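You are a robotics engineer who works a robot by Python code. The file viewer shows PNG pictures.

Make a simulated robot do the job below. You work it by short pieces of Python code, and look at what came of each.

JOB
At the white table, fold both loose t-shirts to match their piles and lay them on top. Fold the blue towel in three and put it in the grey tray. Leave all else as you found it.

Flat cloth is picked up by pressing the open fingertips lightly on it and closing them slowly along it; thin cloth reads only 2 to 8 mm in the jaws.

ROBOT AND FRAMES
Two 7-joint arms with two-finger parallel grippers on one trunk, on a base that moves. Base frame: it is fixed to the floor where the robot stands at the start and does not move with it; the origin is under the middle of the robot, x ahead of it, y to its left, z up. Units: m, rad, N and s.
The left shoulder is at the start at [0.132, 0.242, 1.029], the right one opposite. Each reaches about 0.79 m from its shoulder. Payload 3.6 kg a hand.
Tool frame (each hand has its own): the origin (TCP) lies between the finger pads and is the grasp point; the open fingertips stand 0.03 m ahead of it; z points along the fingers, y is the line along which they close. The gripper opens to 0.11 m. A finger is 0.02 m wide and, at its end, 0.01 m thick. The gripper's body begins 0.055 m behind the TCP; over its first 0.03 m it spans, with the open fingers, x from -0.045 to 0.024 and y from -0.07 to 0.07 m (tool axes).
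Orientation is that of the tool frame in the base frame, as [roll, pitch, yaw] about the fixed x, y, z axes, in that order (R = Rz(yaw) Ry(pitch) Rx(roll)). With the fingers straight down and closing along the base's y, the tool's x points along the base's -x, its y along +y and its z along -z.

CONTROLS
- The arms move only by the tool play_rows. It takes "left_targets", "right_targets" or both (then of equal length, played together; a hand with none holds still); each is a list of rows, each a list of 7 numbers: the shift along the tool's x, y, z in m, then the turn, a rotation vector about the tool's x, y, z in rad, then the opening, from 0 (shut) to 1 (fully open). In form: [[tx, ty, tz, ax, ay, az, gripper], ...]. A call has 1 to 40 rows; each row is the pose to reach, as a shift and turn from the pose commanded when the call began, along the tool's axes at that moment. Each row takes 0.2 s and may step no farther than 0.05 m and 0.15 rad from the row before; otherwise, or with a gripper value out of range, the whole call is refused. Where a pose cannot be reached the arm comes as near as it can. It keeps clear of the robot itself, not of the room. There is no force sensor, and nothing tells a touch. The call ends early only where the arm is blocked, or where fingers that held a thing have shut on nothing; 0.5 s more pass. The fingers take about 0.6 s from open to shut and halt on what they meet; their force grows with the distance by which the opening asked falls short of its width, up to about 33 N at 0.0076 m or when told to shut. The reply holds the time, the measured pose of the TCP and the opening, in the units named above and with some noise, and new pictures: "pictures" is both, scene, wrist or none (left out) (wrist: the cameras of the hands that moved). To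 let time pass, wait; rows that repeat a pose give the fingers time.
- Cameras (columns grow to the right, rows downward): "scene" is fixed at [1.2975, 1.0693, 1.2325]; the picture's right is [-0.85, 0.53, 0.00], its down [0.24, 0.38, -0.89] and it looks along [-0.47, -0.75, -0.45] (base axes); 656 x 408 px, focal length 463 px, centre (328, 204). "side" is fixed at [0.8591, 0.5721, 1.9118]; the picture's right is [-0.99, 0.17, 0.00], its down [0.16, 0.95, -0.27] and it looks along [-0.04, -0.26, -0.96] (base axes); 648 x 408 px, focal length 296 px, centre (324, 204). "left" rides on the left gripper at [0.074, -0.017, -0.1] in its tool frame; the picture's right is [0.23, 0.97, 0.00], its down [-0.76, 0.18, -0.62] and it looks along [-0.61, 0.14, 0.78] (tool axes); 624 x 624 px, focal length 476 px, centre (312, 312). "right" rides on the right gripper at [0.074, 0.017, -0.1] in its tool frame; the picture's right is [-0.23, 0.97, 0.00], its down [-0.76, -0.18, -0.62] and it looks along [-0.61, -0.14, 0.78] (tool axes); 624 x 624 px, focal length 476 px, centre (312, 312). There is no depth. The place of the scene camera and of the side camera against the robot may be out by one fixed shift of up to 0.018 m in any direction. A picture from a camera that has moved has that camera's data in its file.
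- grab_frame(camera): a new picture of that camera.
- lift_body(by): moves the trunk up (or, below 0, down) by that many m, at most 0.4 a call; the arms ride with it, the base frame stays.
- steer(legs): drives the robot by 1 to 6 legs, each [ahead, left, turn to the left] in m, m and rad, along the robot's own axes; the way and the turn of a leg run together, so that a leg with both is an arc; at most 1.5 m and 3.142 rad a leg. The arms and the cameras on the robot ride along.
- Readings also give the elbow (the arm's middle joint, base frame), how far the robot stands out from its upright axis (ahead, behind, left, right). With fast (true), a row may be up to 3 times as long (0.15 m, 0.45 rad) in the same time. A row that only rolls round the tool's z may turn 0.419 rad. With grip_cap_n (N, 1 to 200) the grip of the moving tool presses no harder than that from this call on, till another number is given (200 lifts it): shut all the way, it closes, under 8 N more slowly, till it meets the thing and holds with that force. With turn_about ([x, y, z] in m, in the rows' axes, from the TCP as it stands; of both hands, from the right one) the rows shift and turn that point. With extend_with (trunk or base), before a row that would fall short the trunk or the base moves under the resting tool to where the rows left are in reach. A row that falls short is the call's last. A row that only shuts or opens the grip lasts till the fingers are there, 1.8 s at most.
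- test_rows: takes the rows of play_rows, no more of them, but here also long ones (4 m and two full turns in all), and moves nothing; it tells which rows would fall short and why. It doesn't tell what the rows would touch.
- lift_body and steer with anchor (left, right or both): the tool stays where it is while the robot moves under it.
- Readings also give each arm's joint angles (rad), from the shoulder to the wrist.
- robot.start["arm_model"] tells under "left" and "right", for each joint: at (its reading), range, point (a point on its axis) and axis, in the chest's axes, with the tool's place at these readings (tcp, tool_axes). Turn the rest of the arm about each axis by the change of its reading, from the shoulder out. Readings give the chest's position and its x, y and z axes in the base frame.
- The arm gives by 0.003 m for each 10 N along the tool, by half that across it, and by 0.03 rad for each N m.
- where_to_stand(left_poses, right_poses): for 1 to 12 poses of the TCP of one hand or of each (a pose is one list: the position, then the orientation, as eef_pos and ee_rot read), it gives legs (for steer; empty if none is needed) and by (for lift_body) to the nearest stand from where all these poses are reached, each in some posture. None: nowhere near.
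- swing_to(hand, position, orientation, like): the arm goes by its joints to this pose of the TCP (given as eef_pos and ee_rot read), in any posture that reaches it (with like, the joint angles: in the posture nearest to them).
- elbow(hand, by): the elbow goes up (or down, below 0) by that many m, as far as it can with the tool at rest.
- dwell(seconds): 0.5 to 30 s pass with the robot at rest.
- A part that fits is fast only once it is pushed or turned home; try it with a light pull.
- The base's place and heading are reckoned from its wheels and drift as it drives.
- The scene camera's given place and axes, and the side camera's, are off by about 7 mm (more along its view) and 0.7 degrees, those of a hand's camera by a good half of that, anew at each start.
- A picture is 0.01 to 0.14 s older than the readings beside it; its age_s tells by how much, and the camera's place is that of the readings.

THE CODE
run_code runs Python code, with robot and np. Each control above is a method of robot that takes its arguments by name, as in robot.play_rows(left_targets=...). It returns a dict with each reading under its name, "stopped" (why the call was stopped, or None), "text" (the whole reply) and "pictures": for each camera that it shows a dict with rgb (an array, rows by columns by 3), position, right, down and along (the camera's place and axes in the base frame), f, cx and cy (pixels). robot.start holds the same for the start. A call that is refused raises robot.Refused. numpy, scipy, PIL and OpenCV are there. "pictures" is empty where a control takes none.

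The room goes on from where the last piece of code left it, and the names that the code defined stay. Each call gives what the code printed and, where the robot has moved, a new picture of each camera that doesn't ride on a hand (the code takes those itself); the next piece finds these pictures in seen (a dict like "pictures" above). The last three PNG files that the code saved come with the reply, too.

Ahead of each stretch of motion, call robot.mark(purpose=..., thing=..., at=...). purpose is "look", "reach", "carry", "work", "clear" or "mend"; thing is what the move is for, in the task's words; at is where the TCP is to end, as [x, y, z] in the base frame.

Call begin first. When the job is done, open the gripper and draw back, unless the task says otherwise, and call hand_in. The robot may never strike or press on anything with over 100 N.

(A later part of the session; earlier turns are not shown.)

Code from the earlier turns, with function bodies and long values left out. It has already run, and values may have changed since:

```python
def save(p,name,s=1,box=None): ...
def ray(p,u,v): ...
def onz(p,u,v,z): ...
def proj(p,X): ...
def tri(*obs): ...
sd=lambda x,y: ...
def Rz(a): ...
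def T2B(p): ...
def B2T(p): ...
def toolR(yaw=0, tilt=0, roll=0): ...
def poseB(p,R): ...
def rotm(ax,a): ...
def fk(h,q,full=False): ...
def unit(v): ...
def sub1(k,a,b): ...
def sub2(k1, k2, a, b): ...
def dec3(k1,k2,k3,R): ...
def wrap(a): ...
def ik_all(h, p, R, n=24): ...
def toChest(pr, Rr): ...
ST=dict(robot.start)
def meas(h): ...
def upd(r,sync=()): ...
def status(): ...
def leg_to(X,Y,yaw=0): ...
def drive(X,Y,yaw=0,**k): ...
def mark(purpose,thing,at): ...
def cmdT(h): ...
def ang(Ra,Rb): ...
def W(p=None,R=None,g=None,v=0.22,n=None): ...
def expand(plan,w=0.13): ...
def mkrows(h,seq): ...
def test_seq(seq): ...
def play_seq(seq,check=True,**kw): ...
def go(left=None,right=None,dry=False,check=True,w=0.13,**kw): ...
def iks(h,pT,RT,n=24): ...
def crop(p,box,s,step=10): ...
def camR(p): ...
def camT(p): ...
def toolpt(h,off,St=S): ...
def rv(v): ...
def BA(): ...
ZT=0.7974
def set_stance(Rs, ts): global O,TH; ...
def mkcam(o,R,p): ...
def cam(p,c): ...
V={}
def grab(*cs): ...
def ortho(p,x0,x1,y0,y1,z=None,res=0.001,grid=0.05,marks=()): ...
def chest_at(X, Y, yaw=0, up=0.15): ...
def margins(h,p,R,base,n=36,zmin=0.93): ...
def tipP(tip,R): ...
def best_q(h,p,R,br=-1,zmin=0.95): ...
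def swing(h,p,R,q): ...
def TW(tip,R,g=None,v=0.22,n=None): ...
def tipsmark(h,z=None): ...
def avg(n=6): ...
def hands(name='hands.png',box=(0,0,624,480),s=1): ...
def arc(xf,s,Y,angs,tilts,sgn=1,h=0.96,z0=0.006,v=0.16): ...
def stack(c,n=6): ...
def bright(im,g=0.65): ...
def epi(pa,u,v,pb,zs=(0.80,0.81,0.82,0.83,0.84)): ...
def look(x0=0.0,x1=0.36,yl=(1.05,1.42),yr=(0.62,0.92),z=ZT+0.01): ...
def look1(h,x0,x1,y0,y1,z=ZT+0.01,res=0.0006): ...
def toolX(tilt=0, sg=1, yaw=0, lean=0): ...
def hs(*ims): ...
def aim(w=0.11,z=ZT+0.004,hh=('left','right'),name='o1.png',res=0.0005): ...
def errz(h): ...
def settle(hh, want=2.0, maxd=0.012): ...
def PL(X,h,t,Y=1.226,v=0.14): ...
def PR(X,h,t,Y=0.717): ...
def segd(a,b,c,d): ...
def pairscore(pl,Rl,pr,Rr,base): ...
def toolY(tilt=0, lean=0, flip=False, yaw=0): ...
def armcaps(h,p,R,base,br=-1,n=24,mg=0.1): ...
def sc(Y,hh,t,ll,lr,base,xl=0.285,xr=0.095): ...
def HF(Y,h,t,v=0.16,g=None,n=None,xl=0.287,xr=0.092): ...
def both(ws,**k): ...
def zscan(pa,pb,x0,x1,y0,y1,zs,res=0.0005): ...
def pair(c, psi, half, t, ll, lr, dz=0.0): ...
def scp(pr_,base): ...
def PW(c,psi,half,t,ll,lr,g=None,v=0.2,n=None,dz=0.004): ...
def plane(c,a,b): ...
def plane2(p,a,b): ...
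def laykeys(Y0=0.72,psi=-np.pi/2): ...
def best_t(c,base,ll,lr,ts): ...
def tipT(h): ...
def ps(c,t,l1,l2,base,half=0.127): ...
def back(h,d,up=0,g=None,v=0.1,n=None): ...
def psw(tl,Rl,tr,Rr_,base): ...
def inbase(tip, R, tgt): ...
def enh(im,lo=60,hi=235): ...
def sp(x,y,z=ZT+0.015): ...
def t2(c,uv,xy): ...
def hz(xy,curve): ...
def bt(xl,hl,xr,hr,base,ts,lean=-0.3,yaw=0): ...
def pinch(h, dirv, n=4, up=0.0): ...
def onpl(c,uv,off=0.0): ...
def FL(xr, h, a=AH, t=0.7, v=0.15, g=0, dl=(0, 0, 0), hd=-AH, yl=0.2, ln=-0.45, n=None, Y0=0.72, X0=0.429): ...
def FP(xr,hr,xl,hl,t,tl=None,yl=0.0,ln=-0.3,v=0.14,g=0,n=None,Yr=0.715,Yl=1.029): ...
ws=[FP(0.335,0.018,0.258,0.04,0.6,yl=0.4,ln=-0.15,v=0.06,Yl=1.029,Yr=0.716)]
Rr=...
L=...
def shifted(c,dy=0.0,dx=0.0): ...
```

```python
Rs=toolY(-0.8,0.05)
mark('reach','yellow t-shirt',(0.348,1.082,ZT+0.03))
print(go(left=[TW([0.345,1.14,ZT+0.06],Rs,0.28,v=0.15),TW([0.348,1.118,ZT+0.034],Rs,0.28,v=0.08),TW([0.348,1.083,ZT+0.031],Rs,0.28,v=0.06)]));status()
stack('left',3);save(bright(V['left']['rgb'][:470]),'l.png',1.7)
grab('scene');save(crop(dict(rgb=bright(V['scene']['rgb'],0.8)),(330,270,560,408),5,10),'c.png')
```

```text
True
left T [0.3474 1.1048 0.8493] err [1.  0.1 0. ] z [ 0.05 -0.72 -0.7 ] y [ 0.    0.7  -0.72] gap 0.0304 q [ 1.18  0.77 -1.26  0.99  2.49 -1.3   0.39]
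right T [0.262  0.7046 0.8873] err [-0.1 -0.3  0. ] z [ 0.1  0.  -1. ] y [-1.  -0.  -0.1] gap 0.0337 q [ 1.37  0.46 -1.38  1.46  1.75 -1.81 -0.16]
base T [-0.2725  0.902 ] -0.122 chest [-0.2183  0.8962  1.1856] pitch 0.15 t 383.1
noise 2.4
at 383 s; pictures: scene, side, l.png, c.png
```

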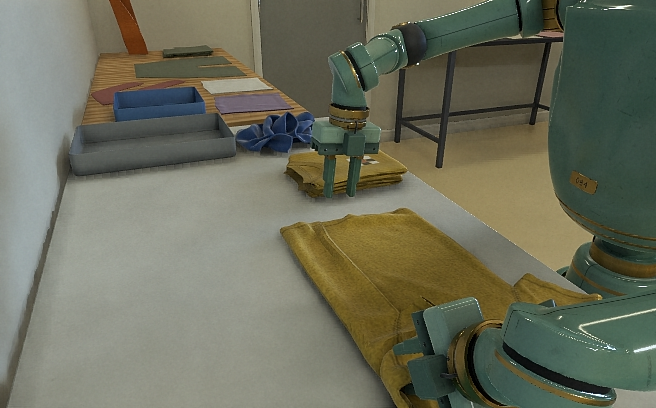

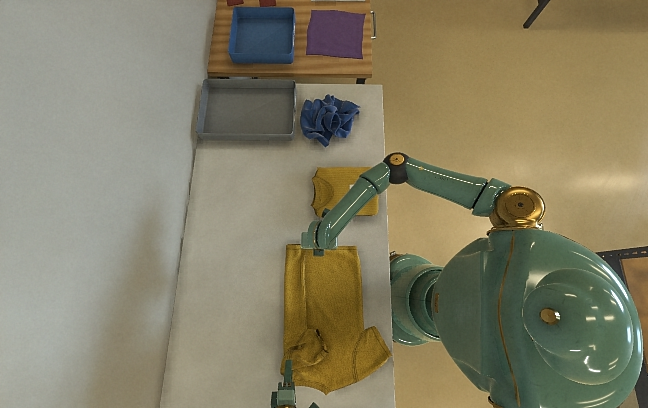

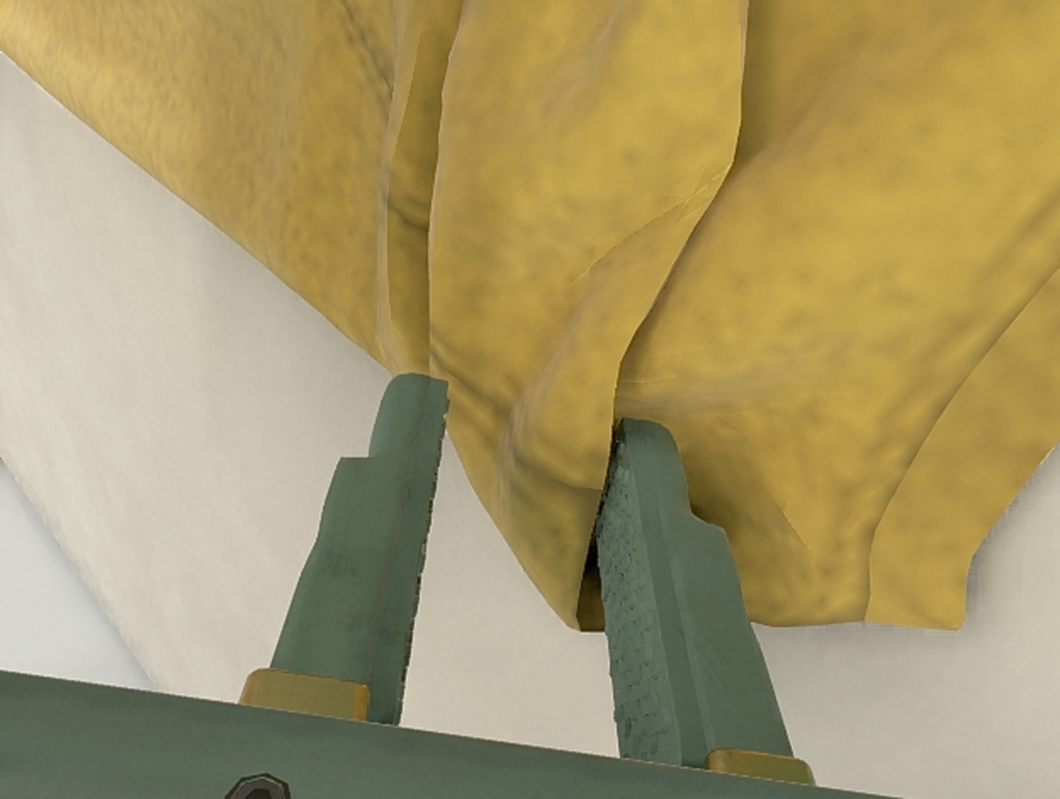

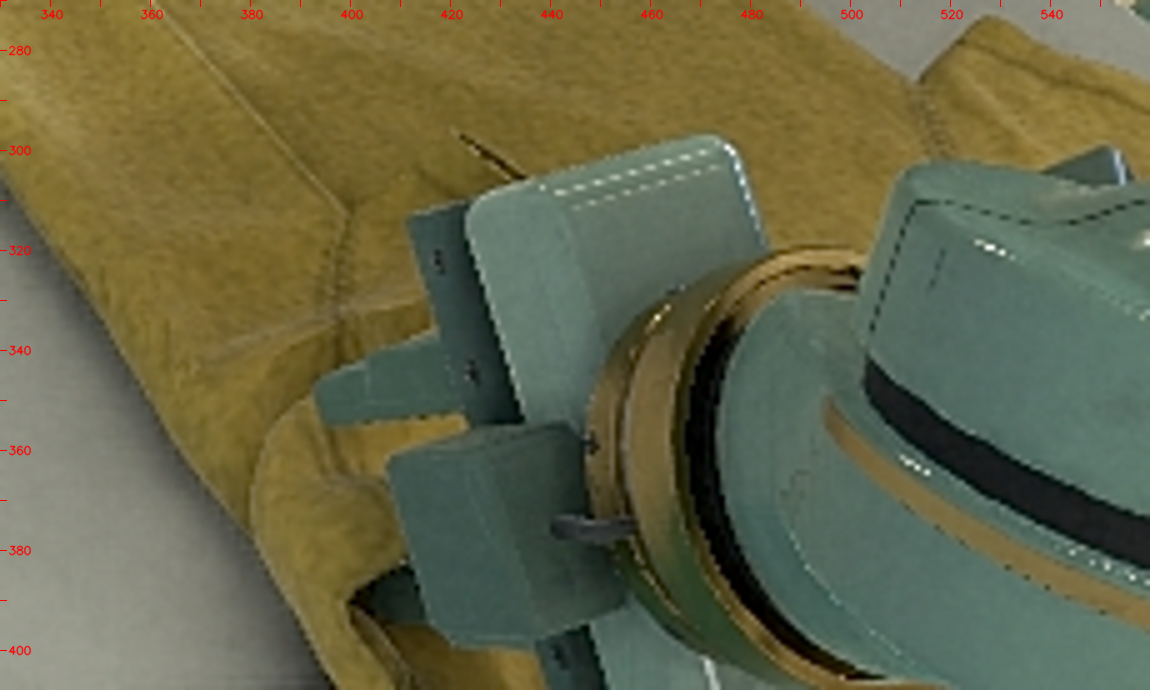

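```python
print(go(left=[TW([0.348,1.088,ZT+0.0225],Rs,0.0,n=3),TW([0.348,1.089,ZT+0.024],Rs,0.0,n=2)]),ST['left_finger_gap'])
mark('work','yellow t-shirt',(0.328,1.126,ZT+0.026))
print(go(left=[TW([0.336,1.108,ZT+0.032],Rs,0,v=0.06),TW([0.327,1.127,ZT+0.026],toolY(-0.85,0.05),0,v=0.06)]));status()
stack('left',3);stack('side',5);save(bright(V['left']['rgb'][:470]),'l.png',1.7)
save(ortho(dict(V['side'],rgb=bright(V['side']['rgb'])),-0.04,0.46,0.62,1.22,ZT+0.008,0.0006),'s.png')
```

```text
True 0.0028
True
left T [0.327  1.1499 0.8437] err [1.5 0.1 0.5] z [ 0.05 -0.75 -0.66] y [-0.    0.66 -0.75] gap 0.0028 q [ 1.1   0.86 -1.2   1.    2.58 -1.36  0.3 ]
right T [0.262  0.7047 0.8873] err [-0.1 -0.2  0. ] z [ 0.1  0.  -1. ] y [-1.  -0.  -0.1] gap 0.0337 q [ 1.37  0.46 -1.38  1.46  1.75 -1.81 -0.16]
base T [-0.2725  0.902 ] -0.122 chest [-0.2183  0.8963  1.1856] pitch 0.15 t 385.6
noise 5.04
noise 2.12
at 386 s; pictures: scene, side, l.png, s.png
```

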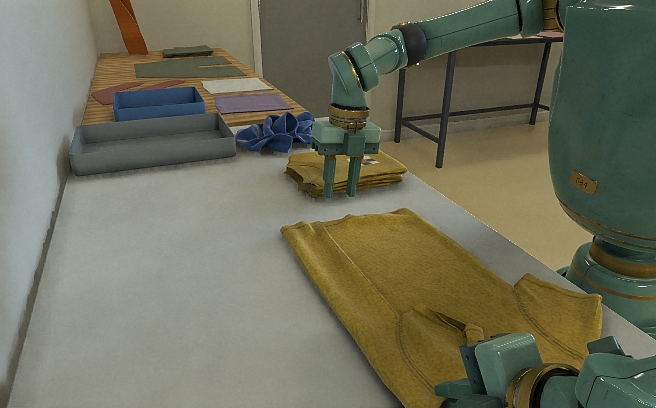

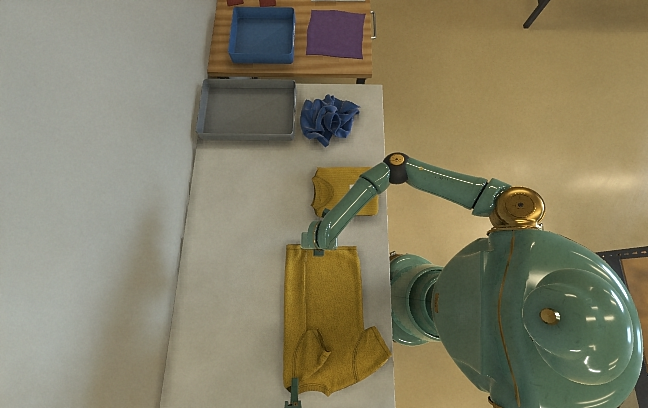

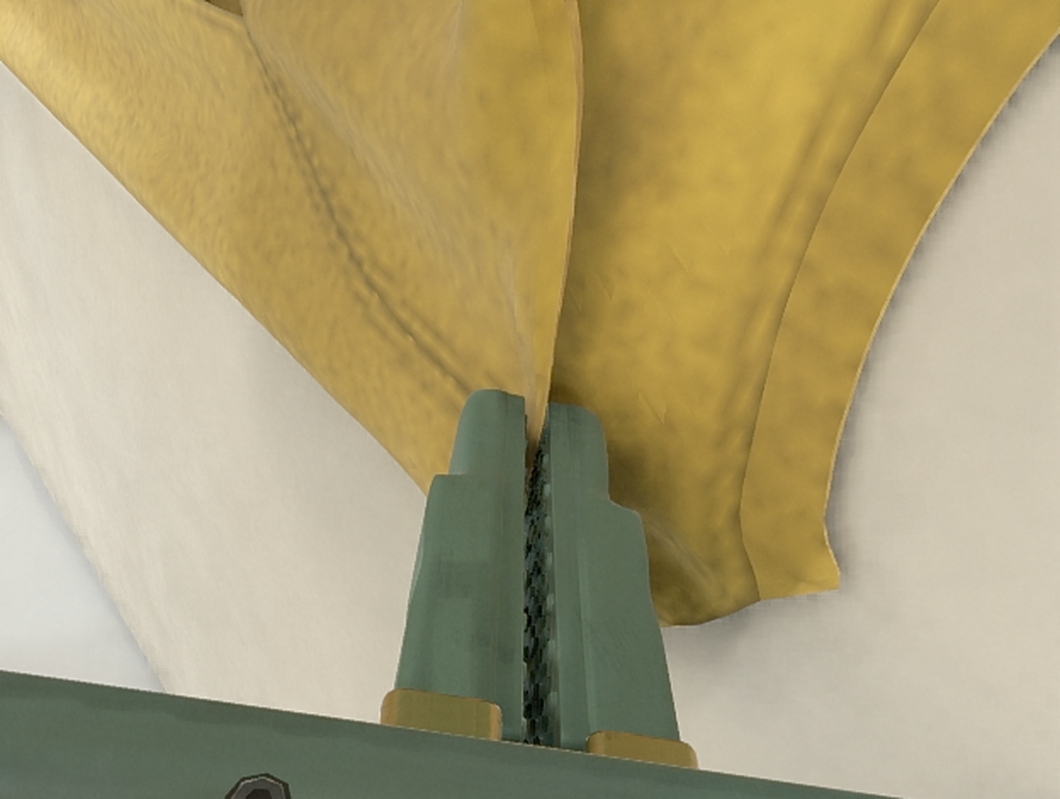

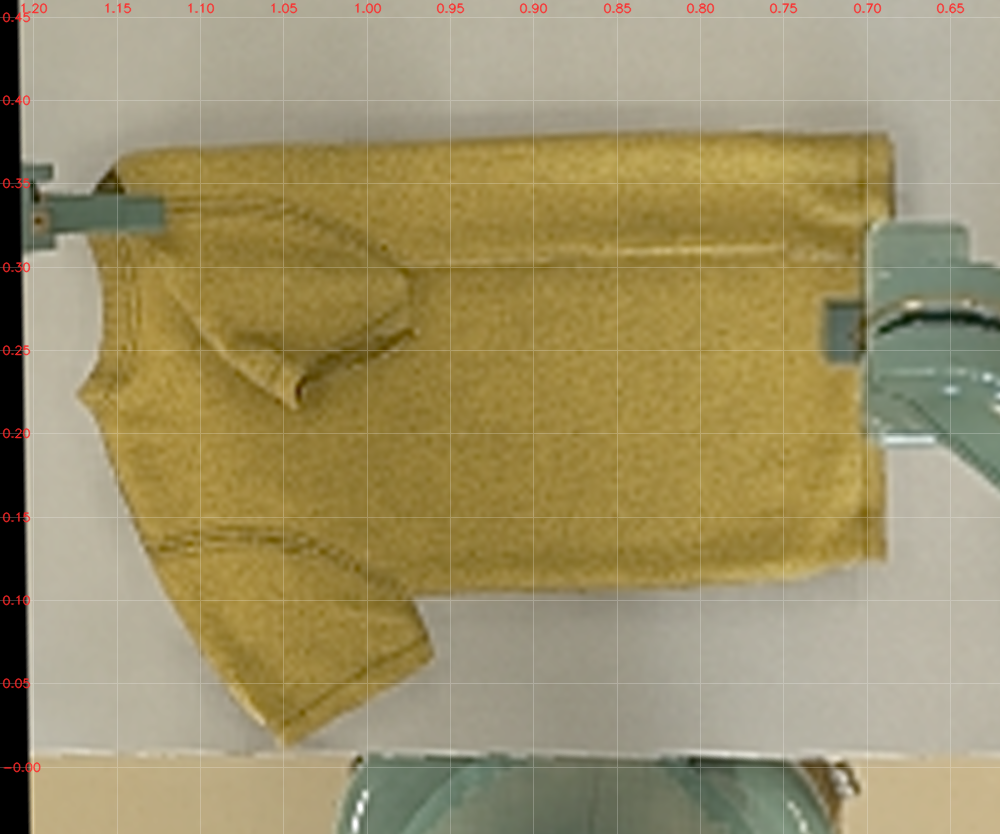

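```python
bb=(-0.2725,0.902,-0.122,0.15)
print('start',psw([0.042,1.042,ZT+0.004],toolX(0,-1,0.5),[0.138,0.715,ZT+0.002],toolX(0,1,0.08),bb))
print('end',psw([0.29,1.042,ZT+0.035],toolX(-0.4,-1,-0.3,-0.15),[0.228,0.715,ZT+0.02],toolX(-0.35,1),bb))
Rs2=toolY(-0.85,0.05)
mark('work','yellow t-shirt',(0.2,1.0,ZT+0.016))
L=[TW([0.342,1.126,ZT+0.022],Rs2,0,v=0.06),TW([0.342,1.124,ZT+0.027],Rs2,0.16,n=2),TW([0.342,1.16,ZT+0.045],Rs2,0.2,v=0.1),
   TW([0.31,1.09,ZT+0.07],toolY(-0.35,0.05,False,0.2),0.3,v=0.18),TW([0.282,1.04,ZT+0.022],toolR(0.45,0.0),0.3,v=0.15),TW([0.265,1.031,ZT+0.016],toolR(0.45,0.0),0.3,v=0.08),TW([0.205,1.0,ZT+0.015],toolR(0.45,0.0),0.3,v=0.07),TW([0.17,1.01,ZT+0.06],toolR(0.2,0.0),0.3,v=0.15)]
go(left=L,dry=True)
```

```text
start [0.033 0.231 0.106 0.208 0.163 0.381]
end [0.121 0.167 0.221 0.215 0.606 0.615]
25 rows; every row is in reach
at 386 s; pictures: scene, side
```

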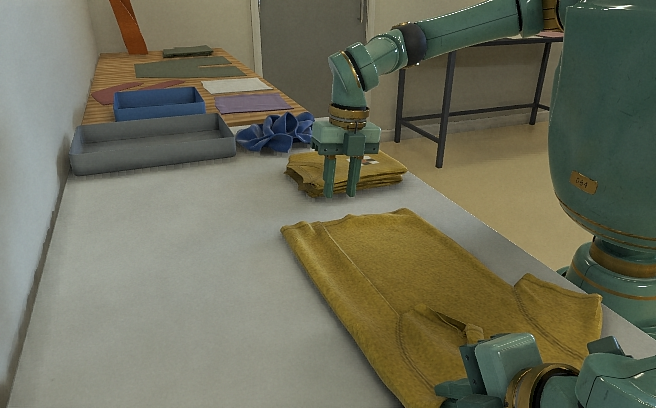

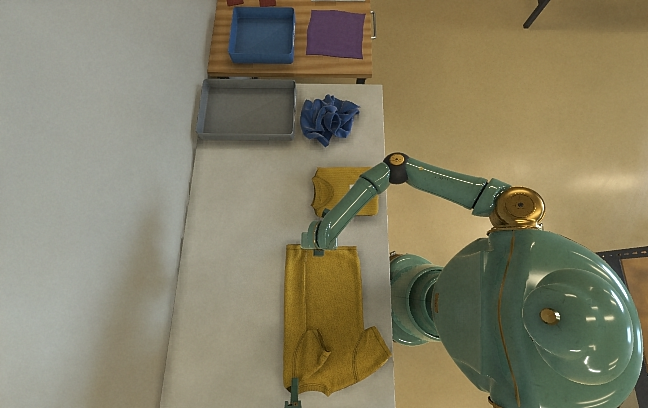

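```python
Rw=toolR(0.45,0.0)
L=[TW([0.342,1.126,ZT+0.022],Rs2,0,v=0.06),TW([0.342,1.124,ZT+0.027],Rs2,0.16,n=2),TW([0.342,1.16,ZT+0.045],Rs2,0.2,v=0.1),
   TW([0.30,1.09,ZT+0.07],toolY(-0.35,0.05,False,0.2),0.3,v=0.18),TW([0.266,1.03,ZT+0.028],Rw,0.3,v=0.15),TW([0.248,1.021,ZT+0.015],Rw,0.3,v=0.07),TW([0.218,1.007,ZT+0.0135],Rw,0.3,v=0.06),TW([0.19,1.005,ZT+0.05],toolR(0.25,0.0),0.3,v=0.15)]
L2=[TW([0.06,1.05,ZT+0.07],toolX(0,-1,0.5),0.32,v=0.18)]
Rr=[TW([0.145,0.705,ZT+0.06],toolX(0.1,1,0.05),0.32,v=0.18)]
print(go(left=L));mark('reach','yellow t-shirt',(0.1,0.88,ZT+0.06));print(go(left=L2,right=Rr));status()
stack('left',3);stack('right',3);stack('side',4)
save(np.concatenate([bright(V['left']['rgb'][:470]),bright(V['right']['rgb'][:470])],1),'h.png')
a=ortho(dict(V['left'],rgb=bright(V['left']['rgb'])),-0.02,0.20,0.93,1.15,ZT+0.006,0.0004,0.02)
b=ortho(dict(V['right'],rgb=bright(V['right']['rgb'])),0.04,0.26,0.64,0.86,ZT+0.006,0.0004,0.02)
save(np.concatenate([a[:548,:548],b[:548,:548]],1),'o.png')
save(ortho(dict(V['side'],rgb=bright(V['side']['rgb'])),-0.04,0.46,0.62,1.22,ZT+0.008,0.0006),'s.png')
```

```text
True
True
left T [0.061  1.0504 0.8976] err [1.1 0.2 0.2] z [ 0. -0. -1.] y [ 0.88  0.48 -0.  ] gap 0.0358 q [ 1.38  0.93 -1.62  2.44  1.78 -1.84  1.15]
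right T [0.1418 0.7052 0.8878] err [-0.2  0.4  0.5] z [ 0.1   0.   -0.99] y [-0.99 -0.05 -0.1 ] gap 0.0337 q [ 1.33  0.7  -1.46  2.01  1.73 -1.84  0.15]
base T [-0.2725  0.902 ] -0.122 chest [-0.2187  0.8963  1.1861] pitch 0.149 t 393.4
noise 4.66
noise 1.57
noise 2.12
at 393 s; pictures: scene, side, h.png, o.png, s.png
```

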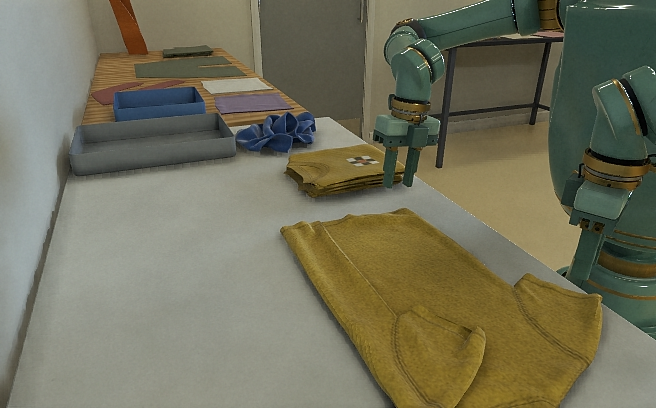

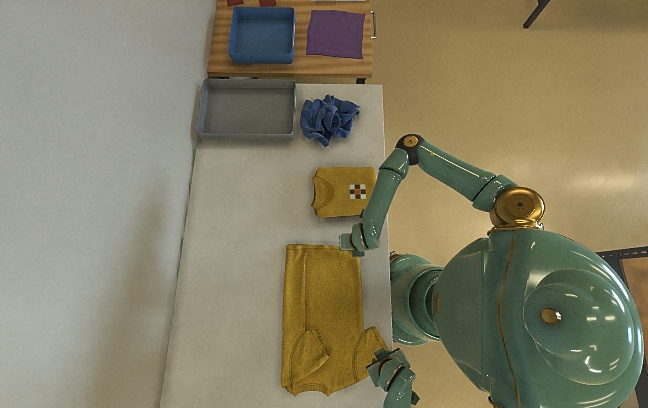

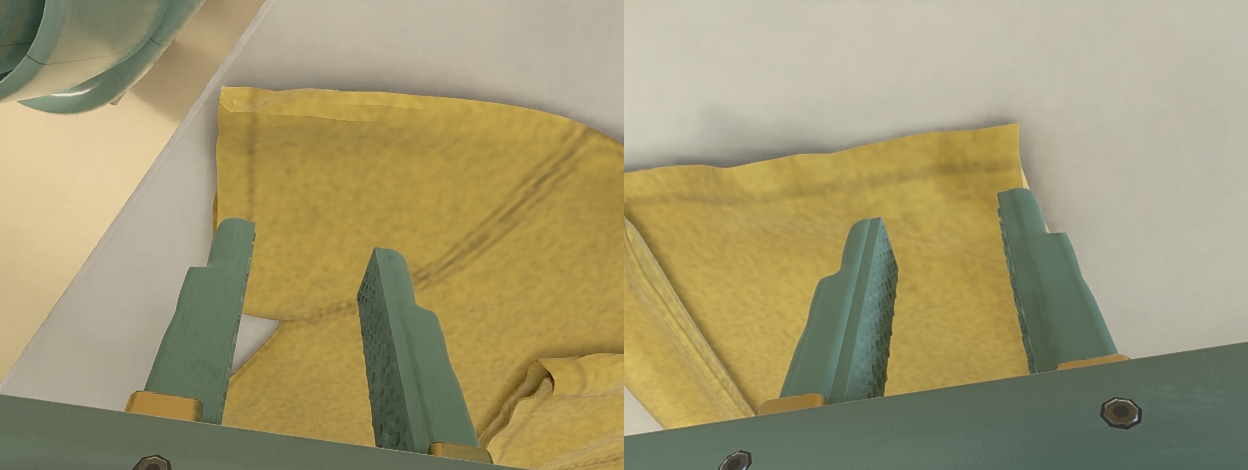

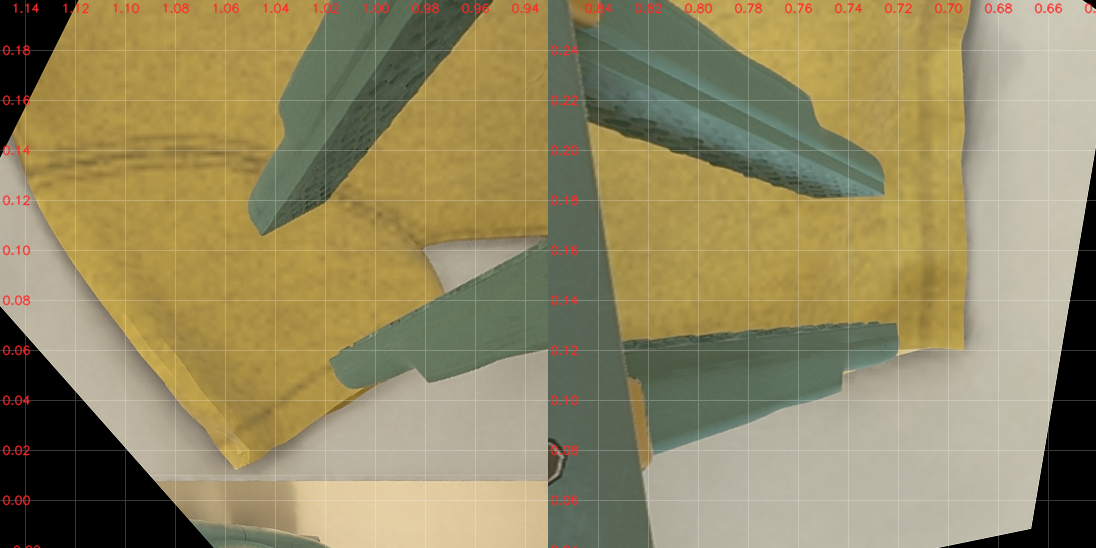

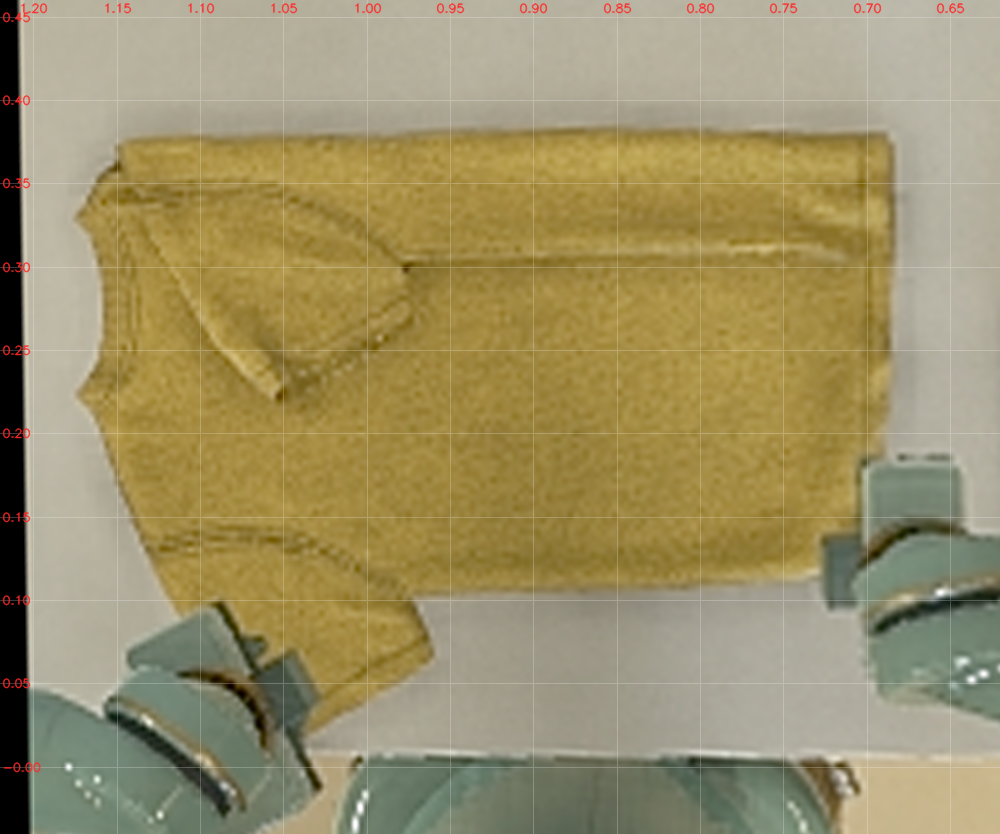

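```python
Rl=toolX(0.0,-1,0.54);Rr_=toolX(0,1,0.05)
cl=np.array([0.0405,1.040]);cr=np.array([0.1335,0.716])
mark('reach','yellow t-shirt',(0.09,0.88,ZT))
print(go(left=[TW([*cl,ZT+0.02],Rl,0.32,v=0.15),TW([*cl,ZT+0.0035],Rl,0.32,v=0.05)],right=[TW([*cr,ZT+0.017],Rr_,0.32,v=0.15),TW([*cr,ZT+0.000],Rr_,0.32,v=0.05)]))
settle(('left','right'));status()
hands('h.png')
```

```text
True
press {'left': (np.float64(1.5), 'tip z', np.float64(0.005)), 'right': (np.float64(1.8), 'tip z', np.float64(0.0018))}
left T [0.0414 1.0402 0.8324] err [0.9 0.1 1.5] z [-0. -0. -1.] y [ 0.86  0.51 -0.  ] gap 0.0329 q [ 1.2   0.86 -1.69  2.37  1.51 -1.77  1.2 ]
right T [0.1338 0.7162 0.8292] err [0.3 0.1 1.8] z [ 0.  0. -1.] y [-1.   -0.05 -0.  ] gap 0.0338 q [ 1.23  0.62 -1.5   1.88  1.68 -1.78  0.07]
base T [-0.2725  0.902 ] -0.122 chest [-0.2189  0.8962  1.186 ] pitch 0.149 t 394.9
at 395 s; pictures: scene, side, h.png
```

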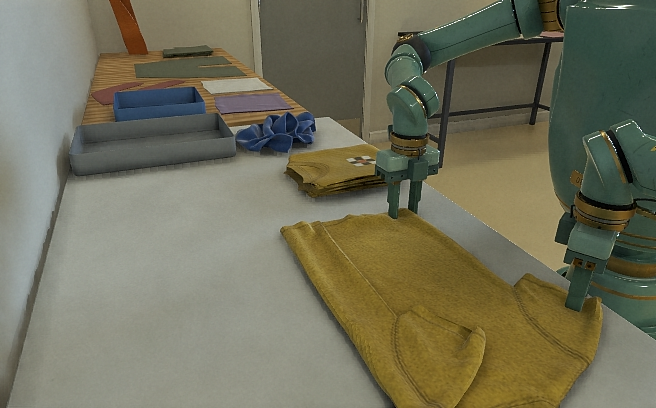

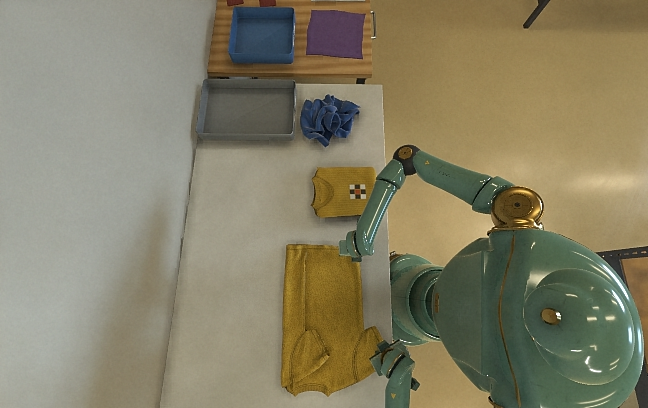

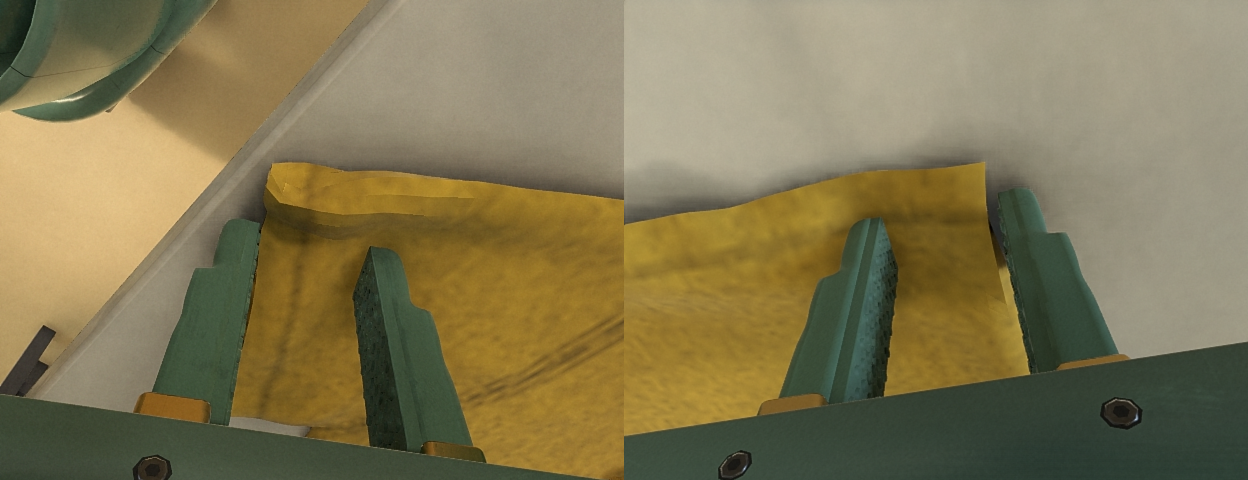

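```python
print(go(left=pinch('left',(np.cos(0.54),np.sin(0.54))),right=pinch('right',(np.cos(0.05),np.sin(0.05)))));print(ST['left_finger_gap'],ST['right_finger_gap'],tipT('left'),tipT('right'))
ok=min(ST['left_finger_gap'],ST['right_finger_gap'])>0.0018
kw=dict(Yr=0.7175,Yl=1.047,v=0.12)
ws=[FP(0.158,0.026,0.112,0.082,-0.03,yl=0.35,ln=-0.25,**kw),FP(0.178,0.04,0.18,0.122,-0.12,yl=0,ln=-0.38,**kw),FP(0.198,0.035,0.243,0.097,-0.28,yl=-0.2,ln=-0.3,**kw),FP(0.214,0.019,0.292,0.038,-0.42,yl=-0.35,ln=-0.15,**kw)]
print(np.linalg.norm(tipT('left')-tipT('right')),[np.linalg.norm(l['p']+0.03*l['R'][:,2]-r['p']-0.03*r['R'][:,2]).round(3) for l,r in ws])
if ok:
    mark('work','yellow t-shirt',(0.25,0.88,ZT+0.03))
    print(both(ws));status()
hands('h.png',box=(0,0,624,624));stack('side',4);stack('scene',3)
save(ortho(dict(V['side'],rgb=bright(V['side']['rgb'])),-0.04,0.46,0.62,1.22,ZT+0.008,0.0006),'s.png')
save(crop(dict(rgb=bright(V['scene']['rgb'],0.8)),(250,170,620,408),3.2,20),'c.png')
```

```text
True
0.0038 0.0041 [0.0543 1.0483 0.8034] [0.1496 0.7168 0.7999]
0.3449102338414412 [np.float64(0.338), np.float64(0.34), np.float64(0.339), np.float64(0.339)]
True
left T [0.3029 1.0392 0.8658] err [1.2 0.4 0.3] z [-0.33  0.28 -0.9 ] y [ 0.86 -0.31 -0.41] gap 0.0038 q [ 1.39  0.24 -1.38  0.81  2.16 -2.4  -0.36]
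right T [0.2262 0.7175 0.8441] err [-0.   0.   0.3] z [-0.41  0.   -0.91] y [-0.91 -0.    0.41] gap 0.0031 q [ 1.38  0.22 -1.5   0.95  2.27 -2.13 -0.23]
base T [-0.2725  0.902 ] -0.122 chest [-0.2184  0.8961  1.1863] pitch 0.149 t 400.1
noise 2.12
noise 1.91
at 400 s; pictures: scene, side, h.png, s.png, c.png
```

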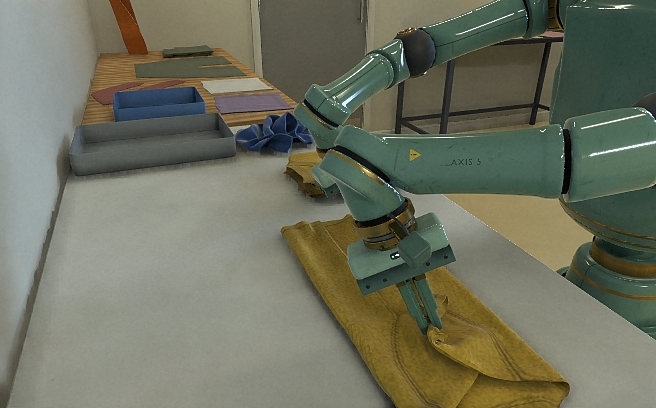

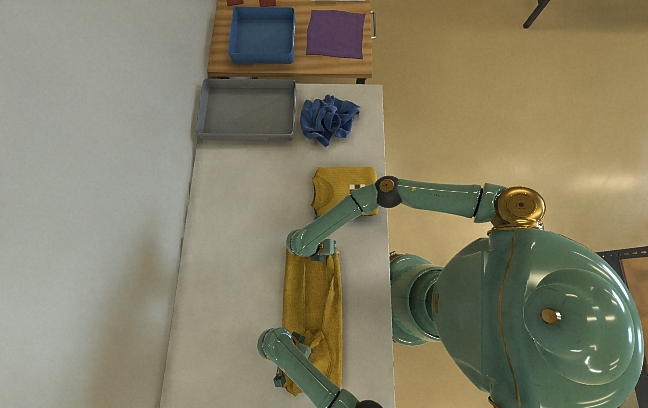

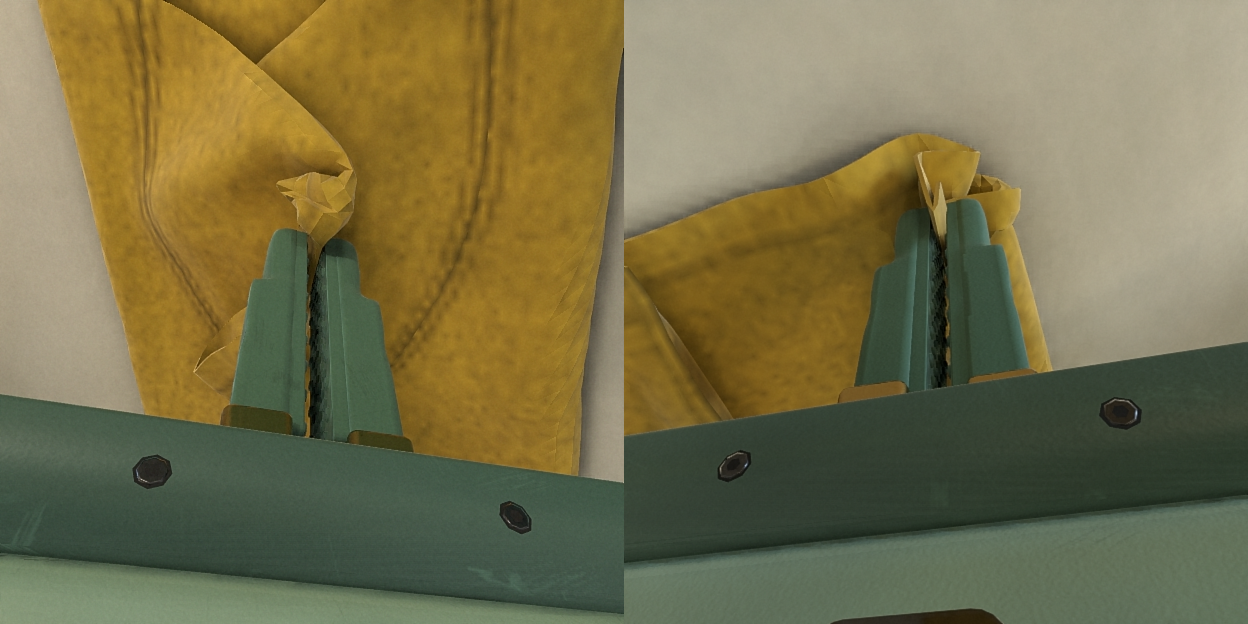

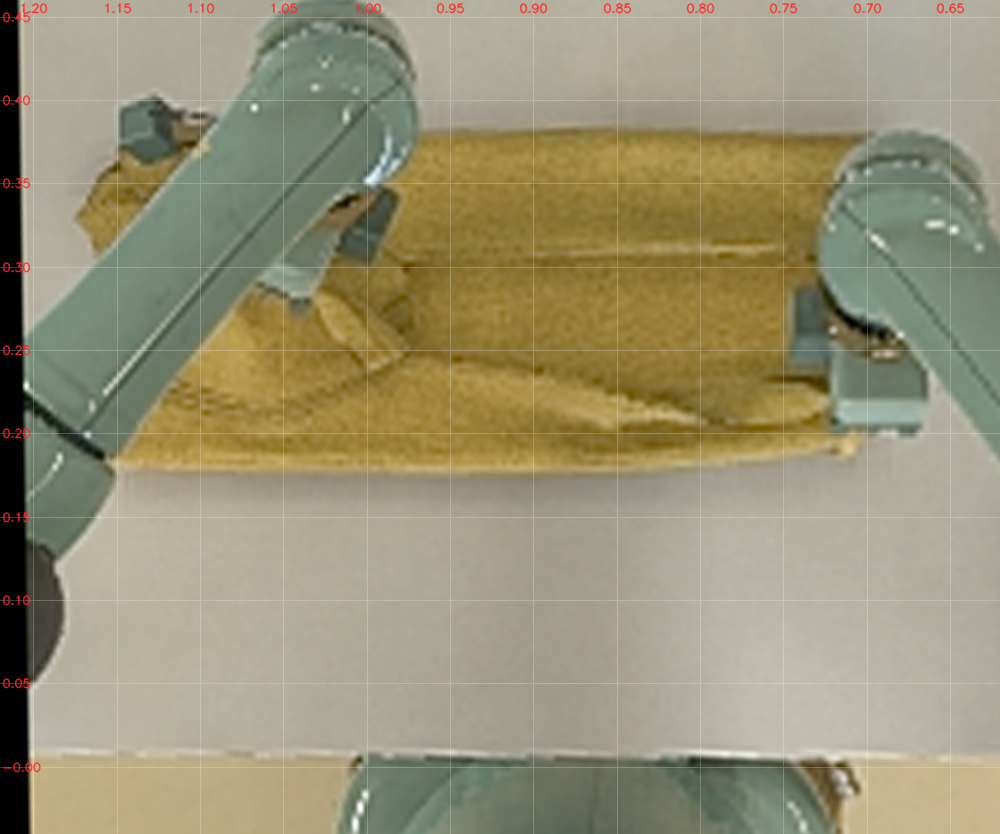

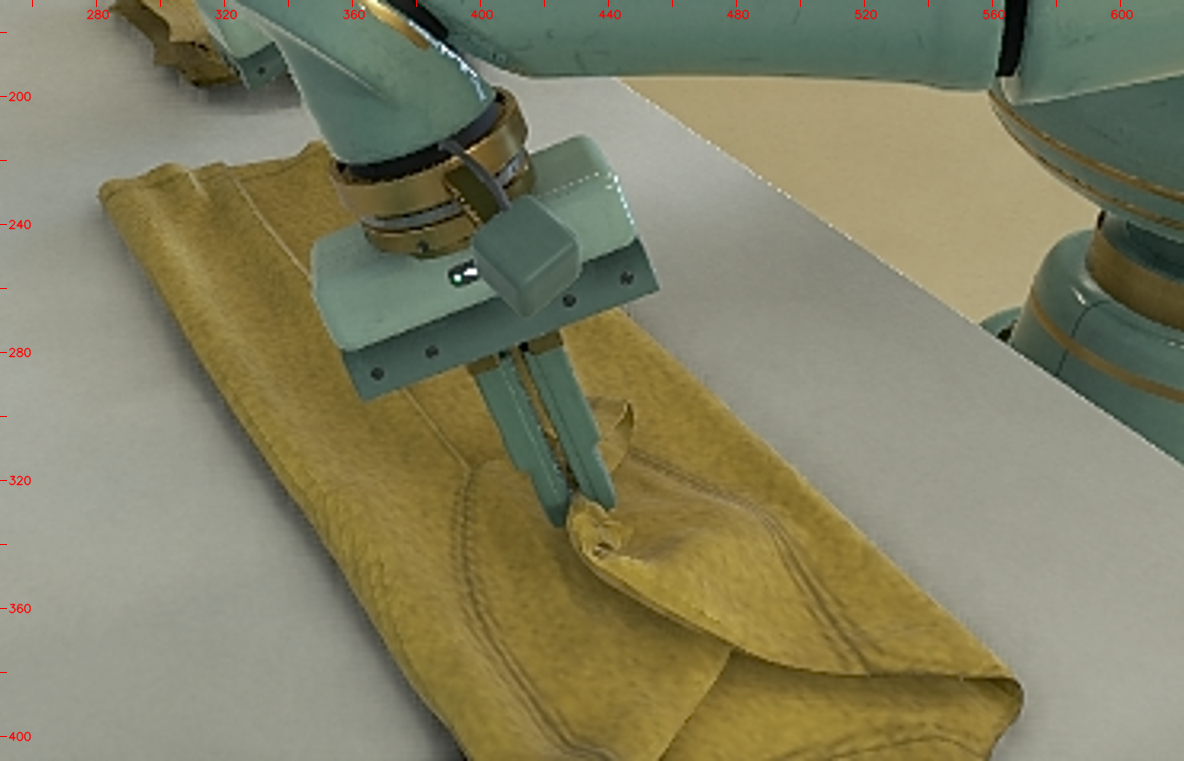

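```python
Rl=toolX(-0.05,-1,-0.5,0.0)
L=[TW([0.293,1.047,ZT+0.032],toolX(-0.35,-1,-0.4,-0.1),0,n=2),W(n=2),TW([0.292,1.047,ZT+0.028],toolX(-0.2,-1,-0.45,-0.05),0.24,n=2),TW([0.292,1.047,ZT+0.0215],Rl,0.25,n=2),TW([0.338,1.022,ZT+0.021],Rl,0.25,v=0.06),TW([0.345,1.03,ZT+0.075],toolX(0.1,-1,-0.5),0.25,v=0.15)]
Rr=[TW([0.212,0.7175,ZT+0.009],toolX(-0.28,1),0,n=2),TW([0.205,0.7175,ZT+0.008],toolX(-0.22,1),0,n=2),TW([0.208,0.7175,ZT+0.013],toolX(-0.1,1),0.22,n=2),TW([0.212,0.716,ZT+0.0105],toolX(-0.02,1),0.24,n=2),TW([0.272,0.714,ZT+0.0105],toolX(-0.02,1),0.24,v=0.06),TW([0.262,0.73,ZT+0.07],toolX(0.05,1),0.15,v=0.15)]
mark('work','yellow t-shirt',(0.3,0.87,ZT+0.015))
print(go(left=L,right=Rr));status()
hands('h.png',box=(0,0,624,624));stack('side',4);stack('scene',3)
save(ortho(dict(V['side'],rgb=bright(V['side']['rgb'])),-0.04,0.46,0.62,1.22,ZT+0.008,0.0006),'s.png')
save(crop(dict(rgb=bright(V['scene']['rgb'],0.8)),(250,170,620,408),3.2,20),'c.png')
```

```text
True
left T [0.3434 1.032  0.9019] err [ 1.1  0.3 -0.4] z [ 0.09 -0.05 -0.99] y [ 0.87 -0.48  0.1 ] gap 0.0262 q [ 1.26  0.5  -1.08  1.31  1.72 -1.96 -0.64]
right T [0.261  0.7301 0.8976] err [ 0.5 -0.   0.2] z [ 0.05  0.   -1.  ] y [-1.   -0.   -0.05] gap 0.016 q [ 1.42  0.39 -1.42  1.41  1.84 -1.85 -0.11]
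base T [-0.2724  0.9021] -0.122 chest [-0.2177  0.8961  1.1853] pitch 0.15 t 404.1
noise 2.12
noise 1.91
at 404 s; pictures: scene, side, h.png, s.png, c.png
```

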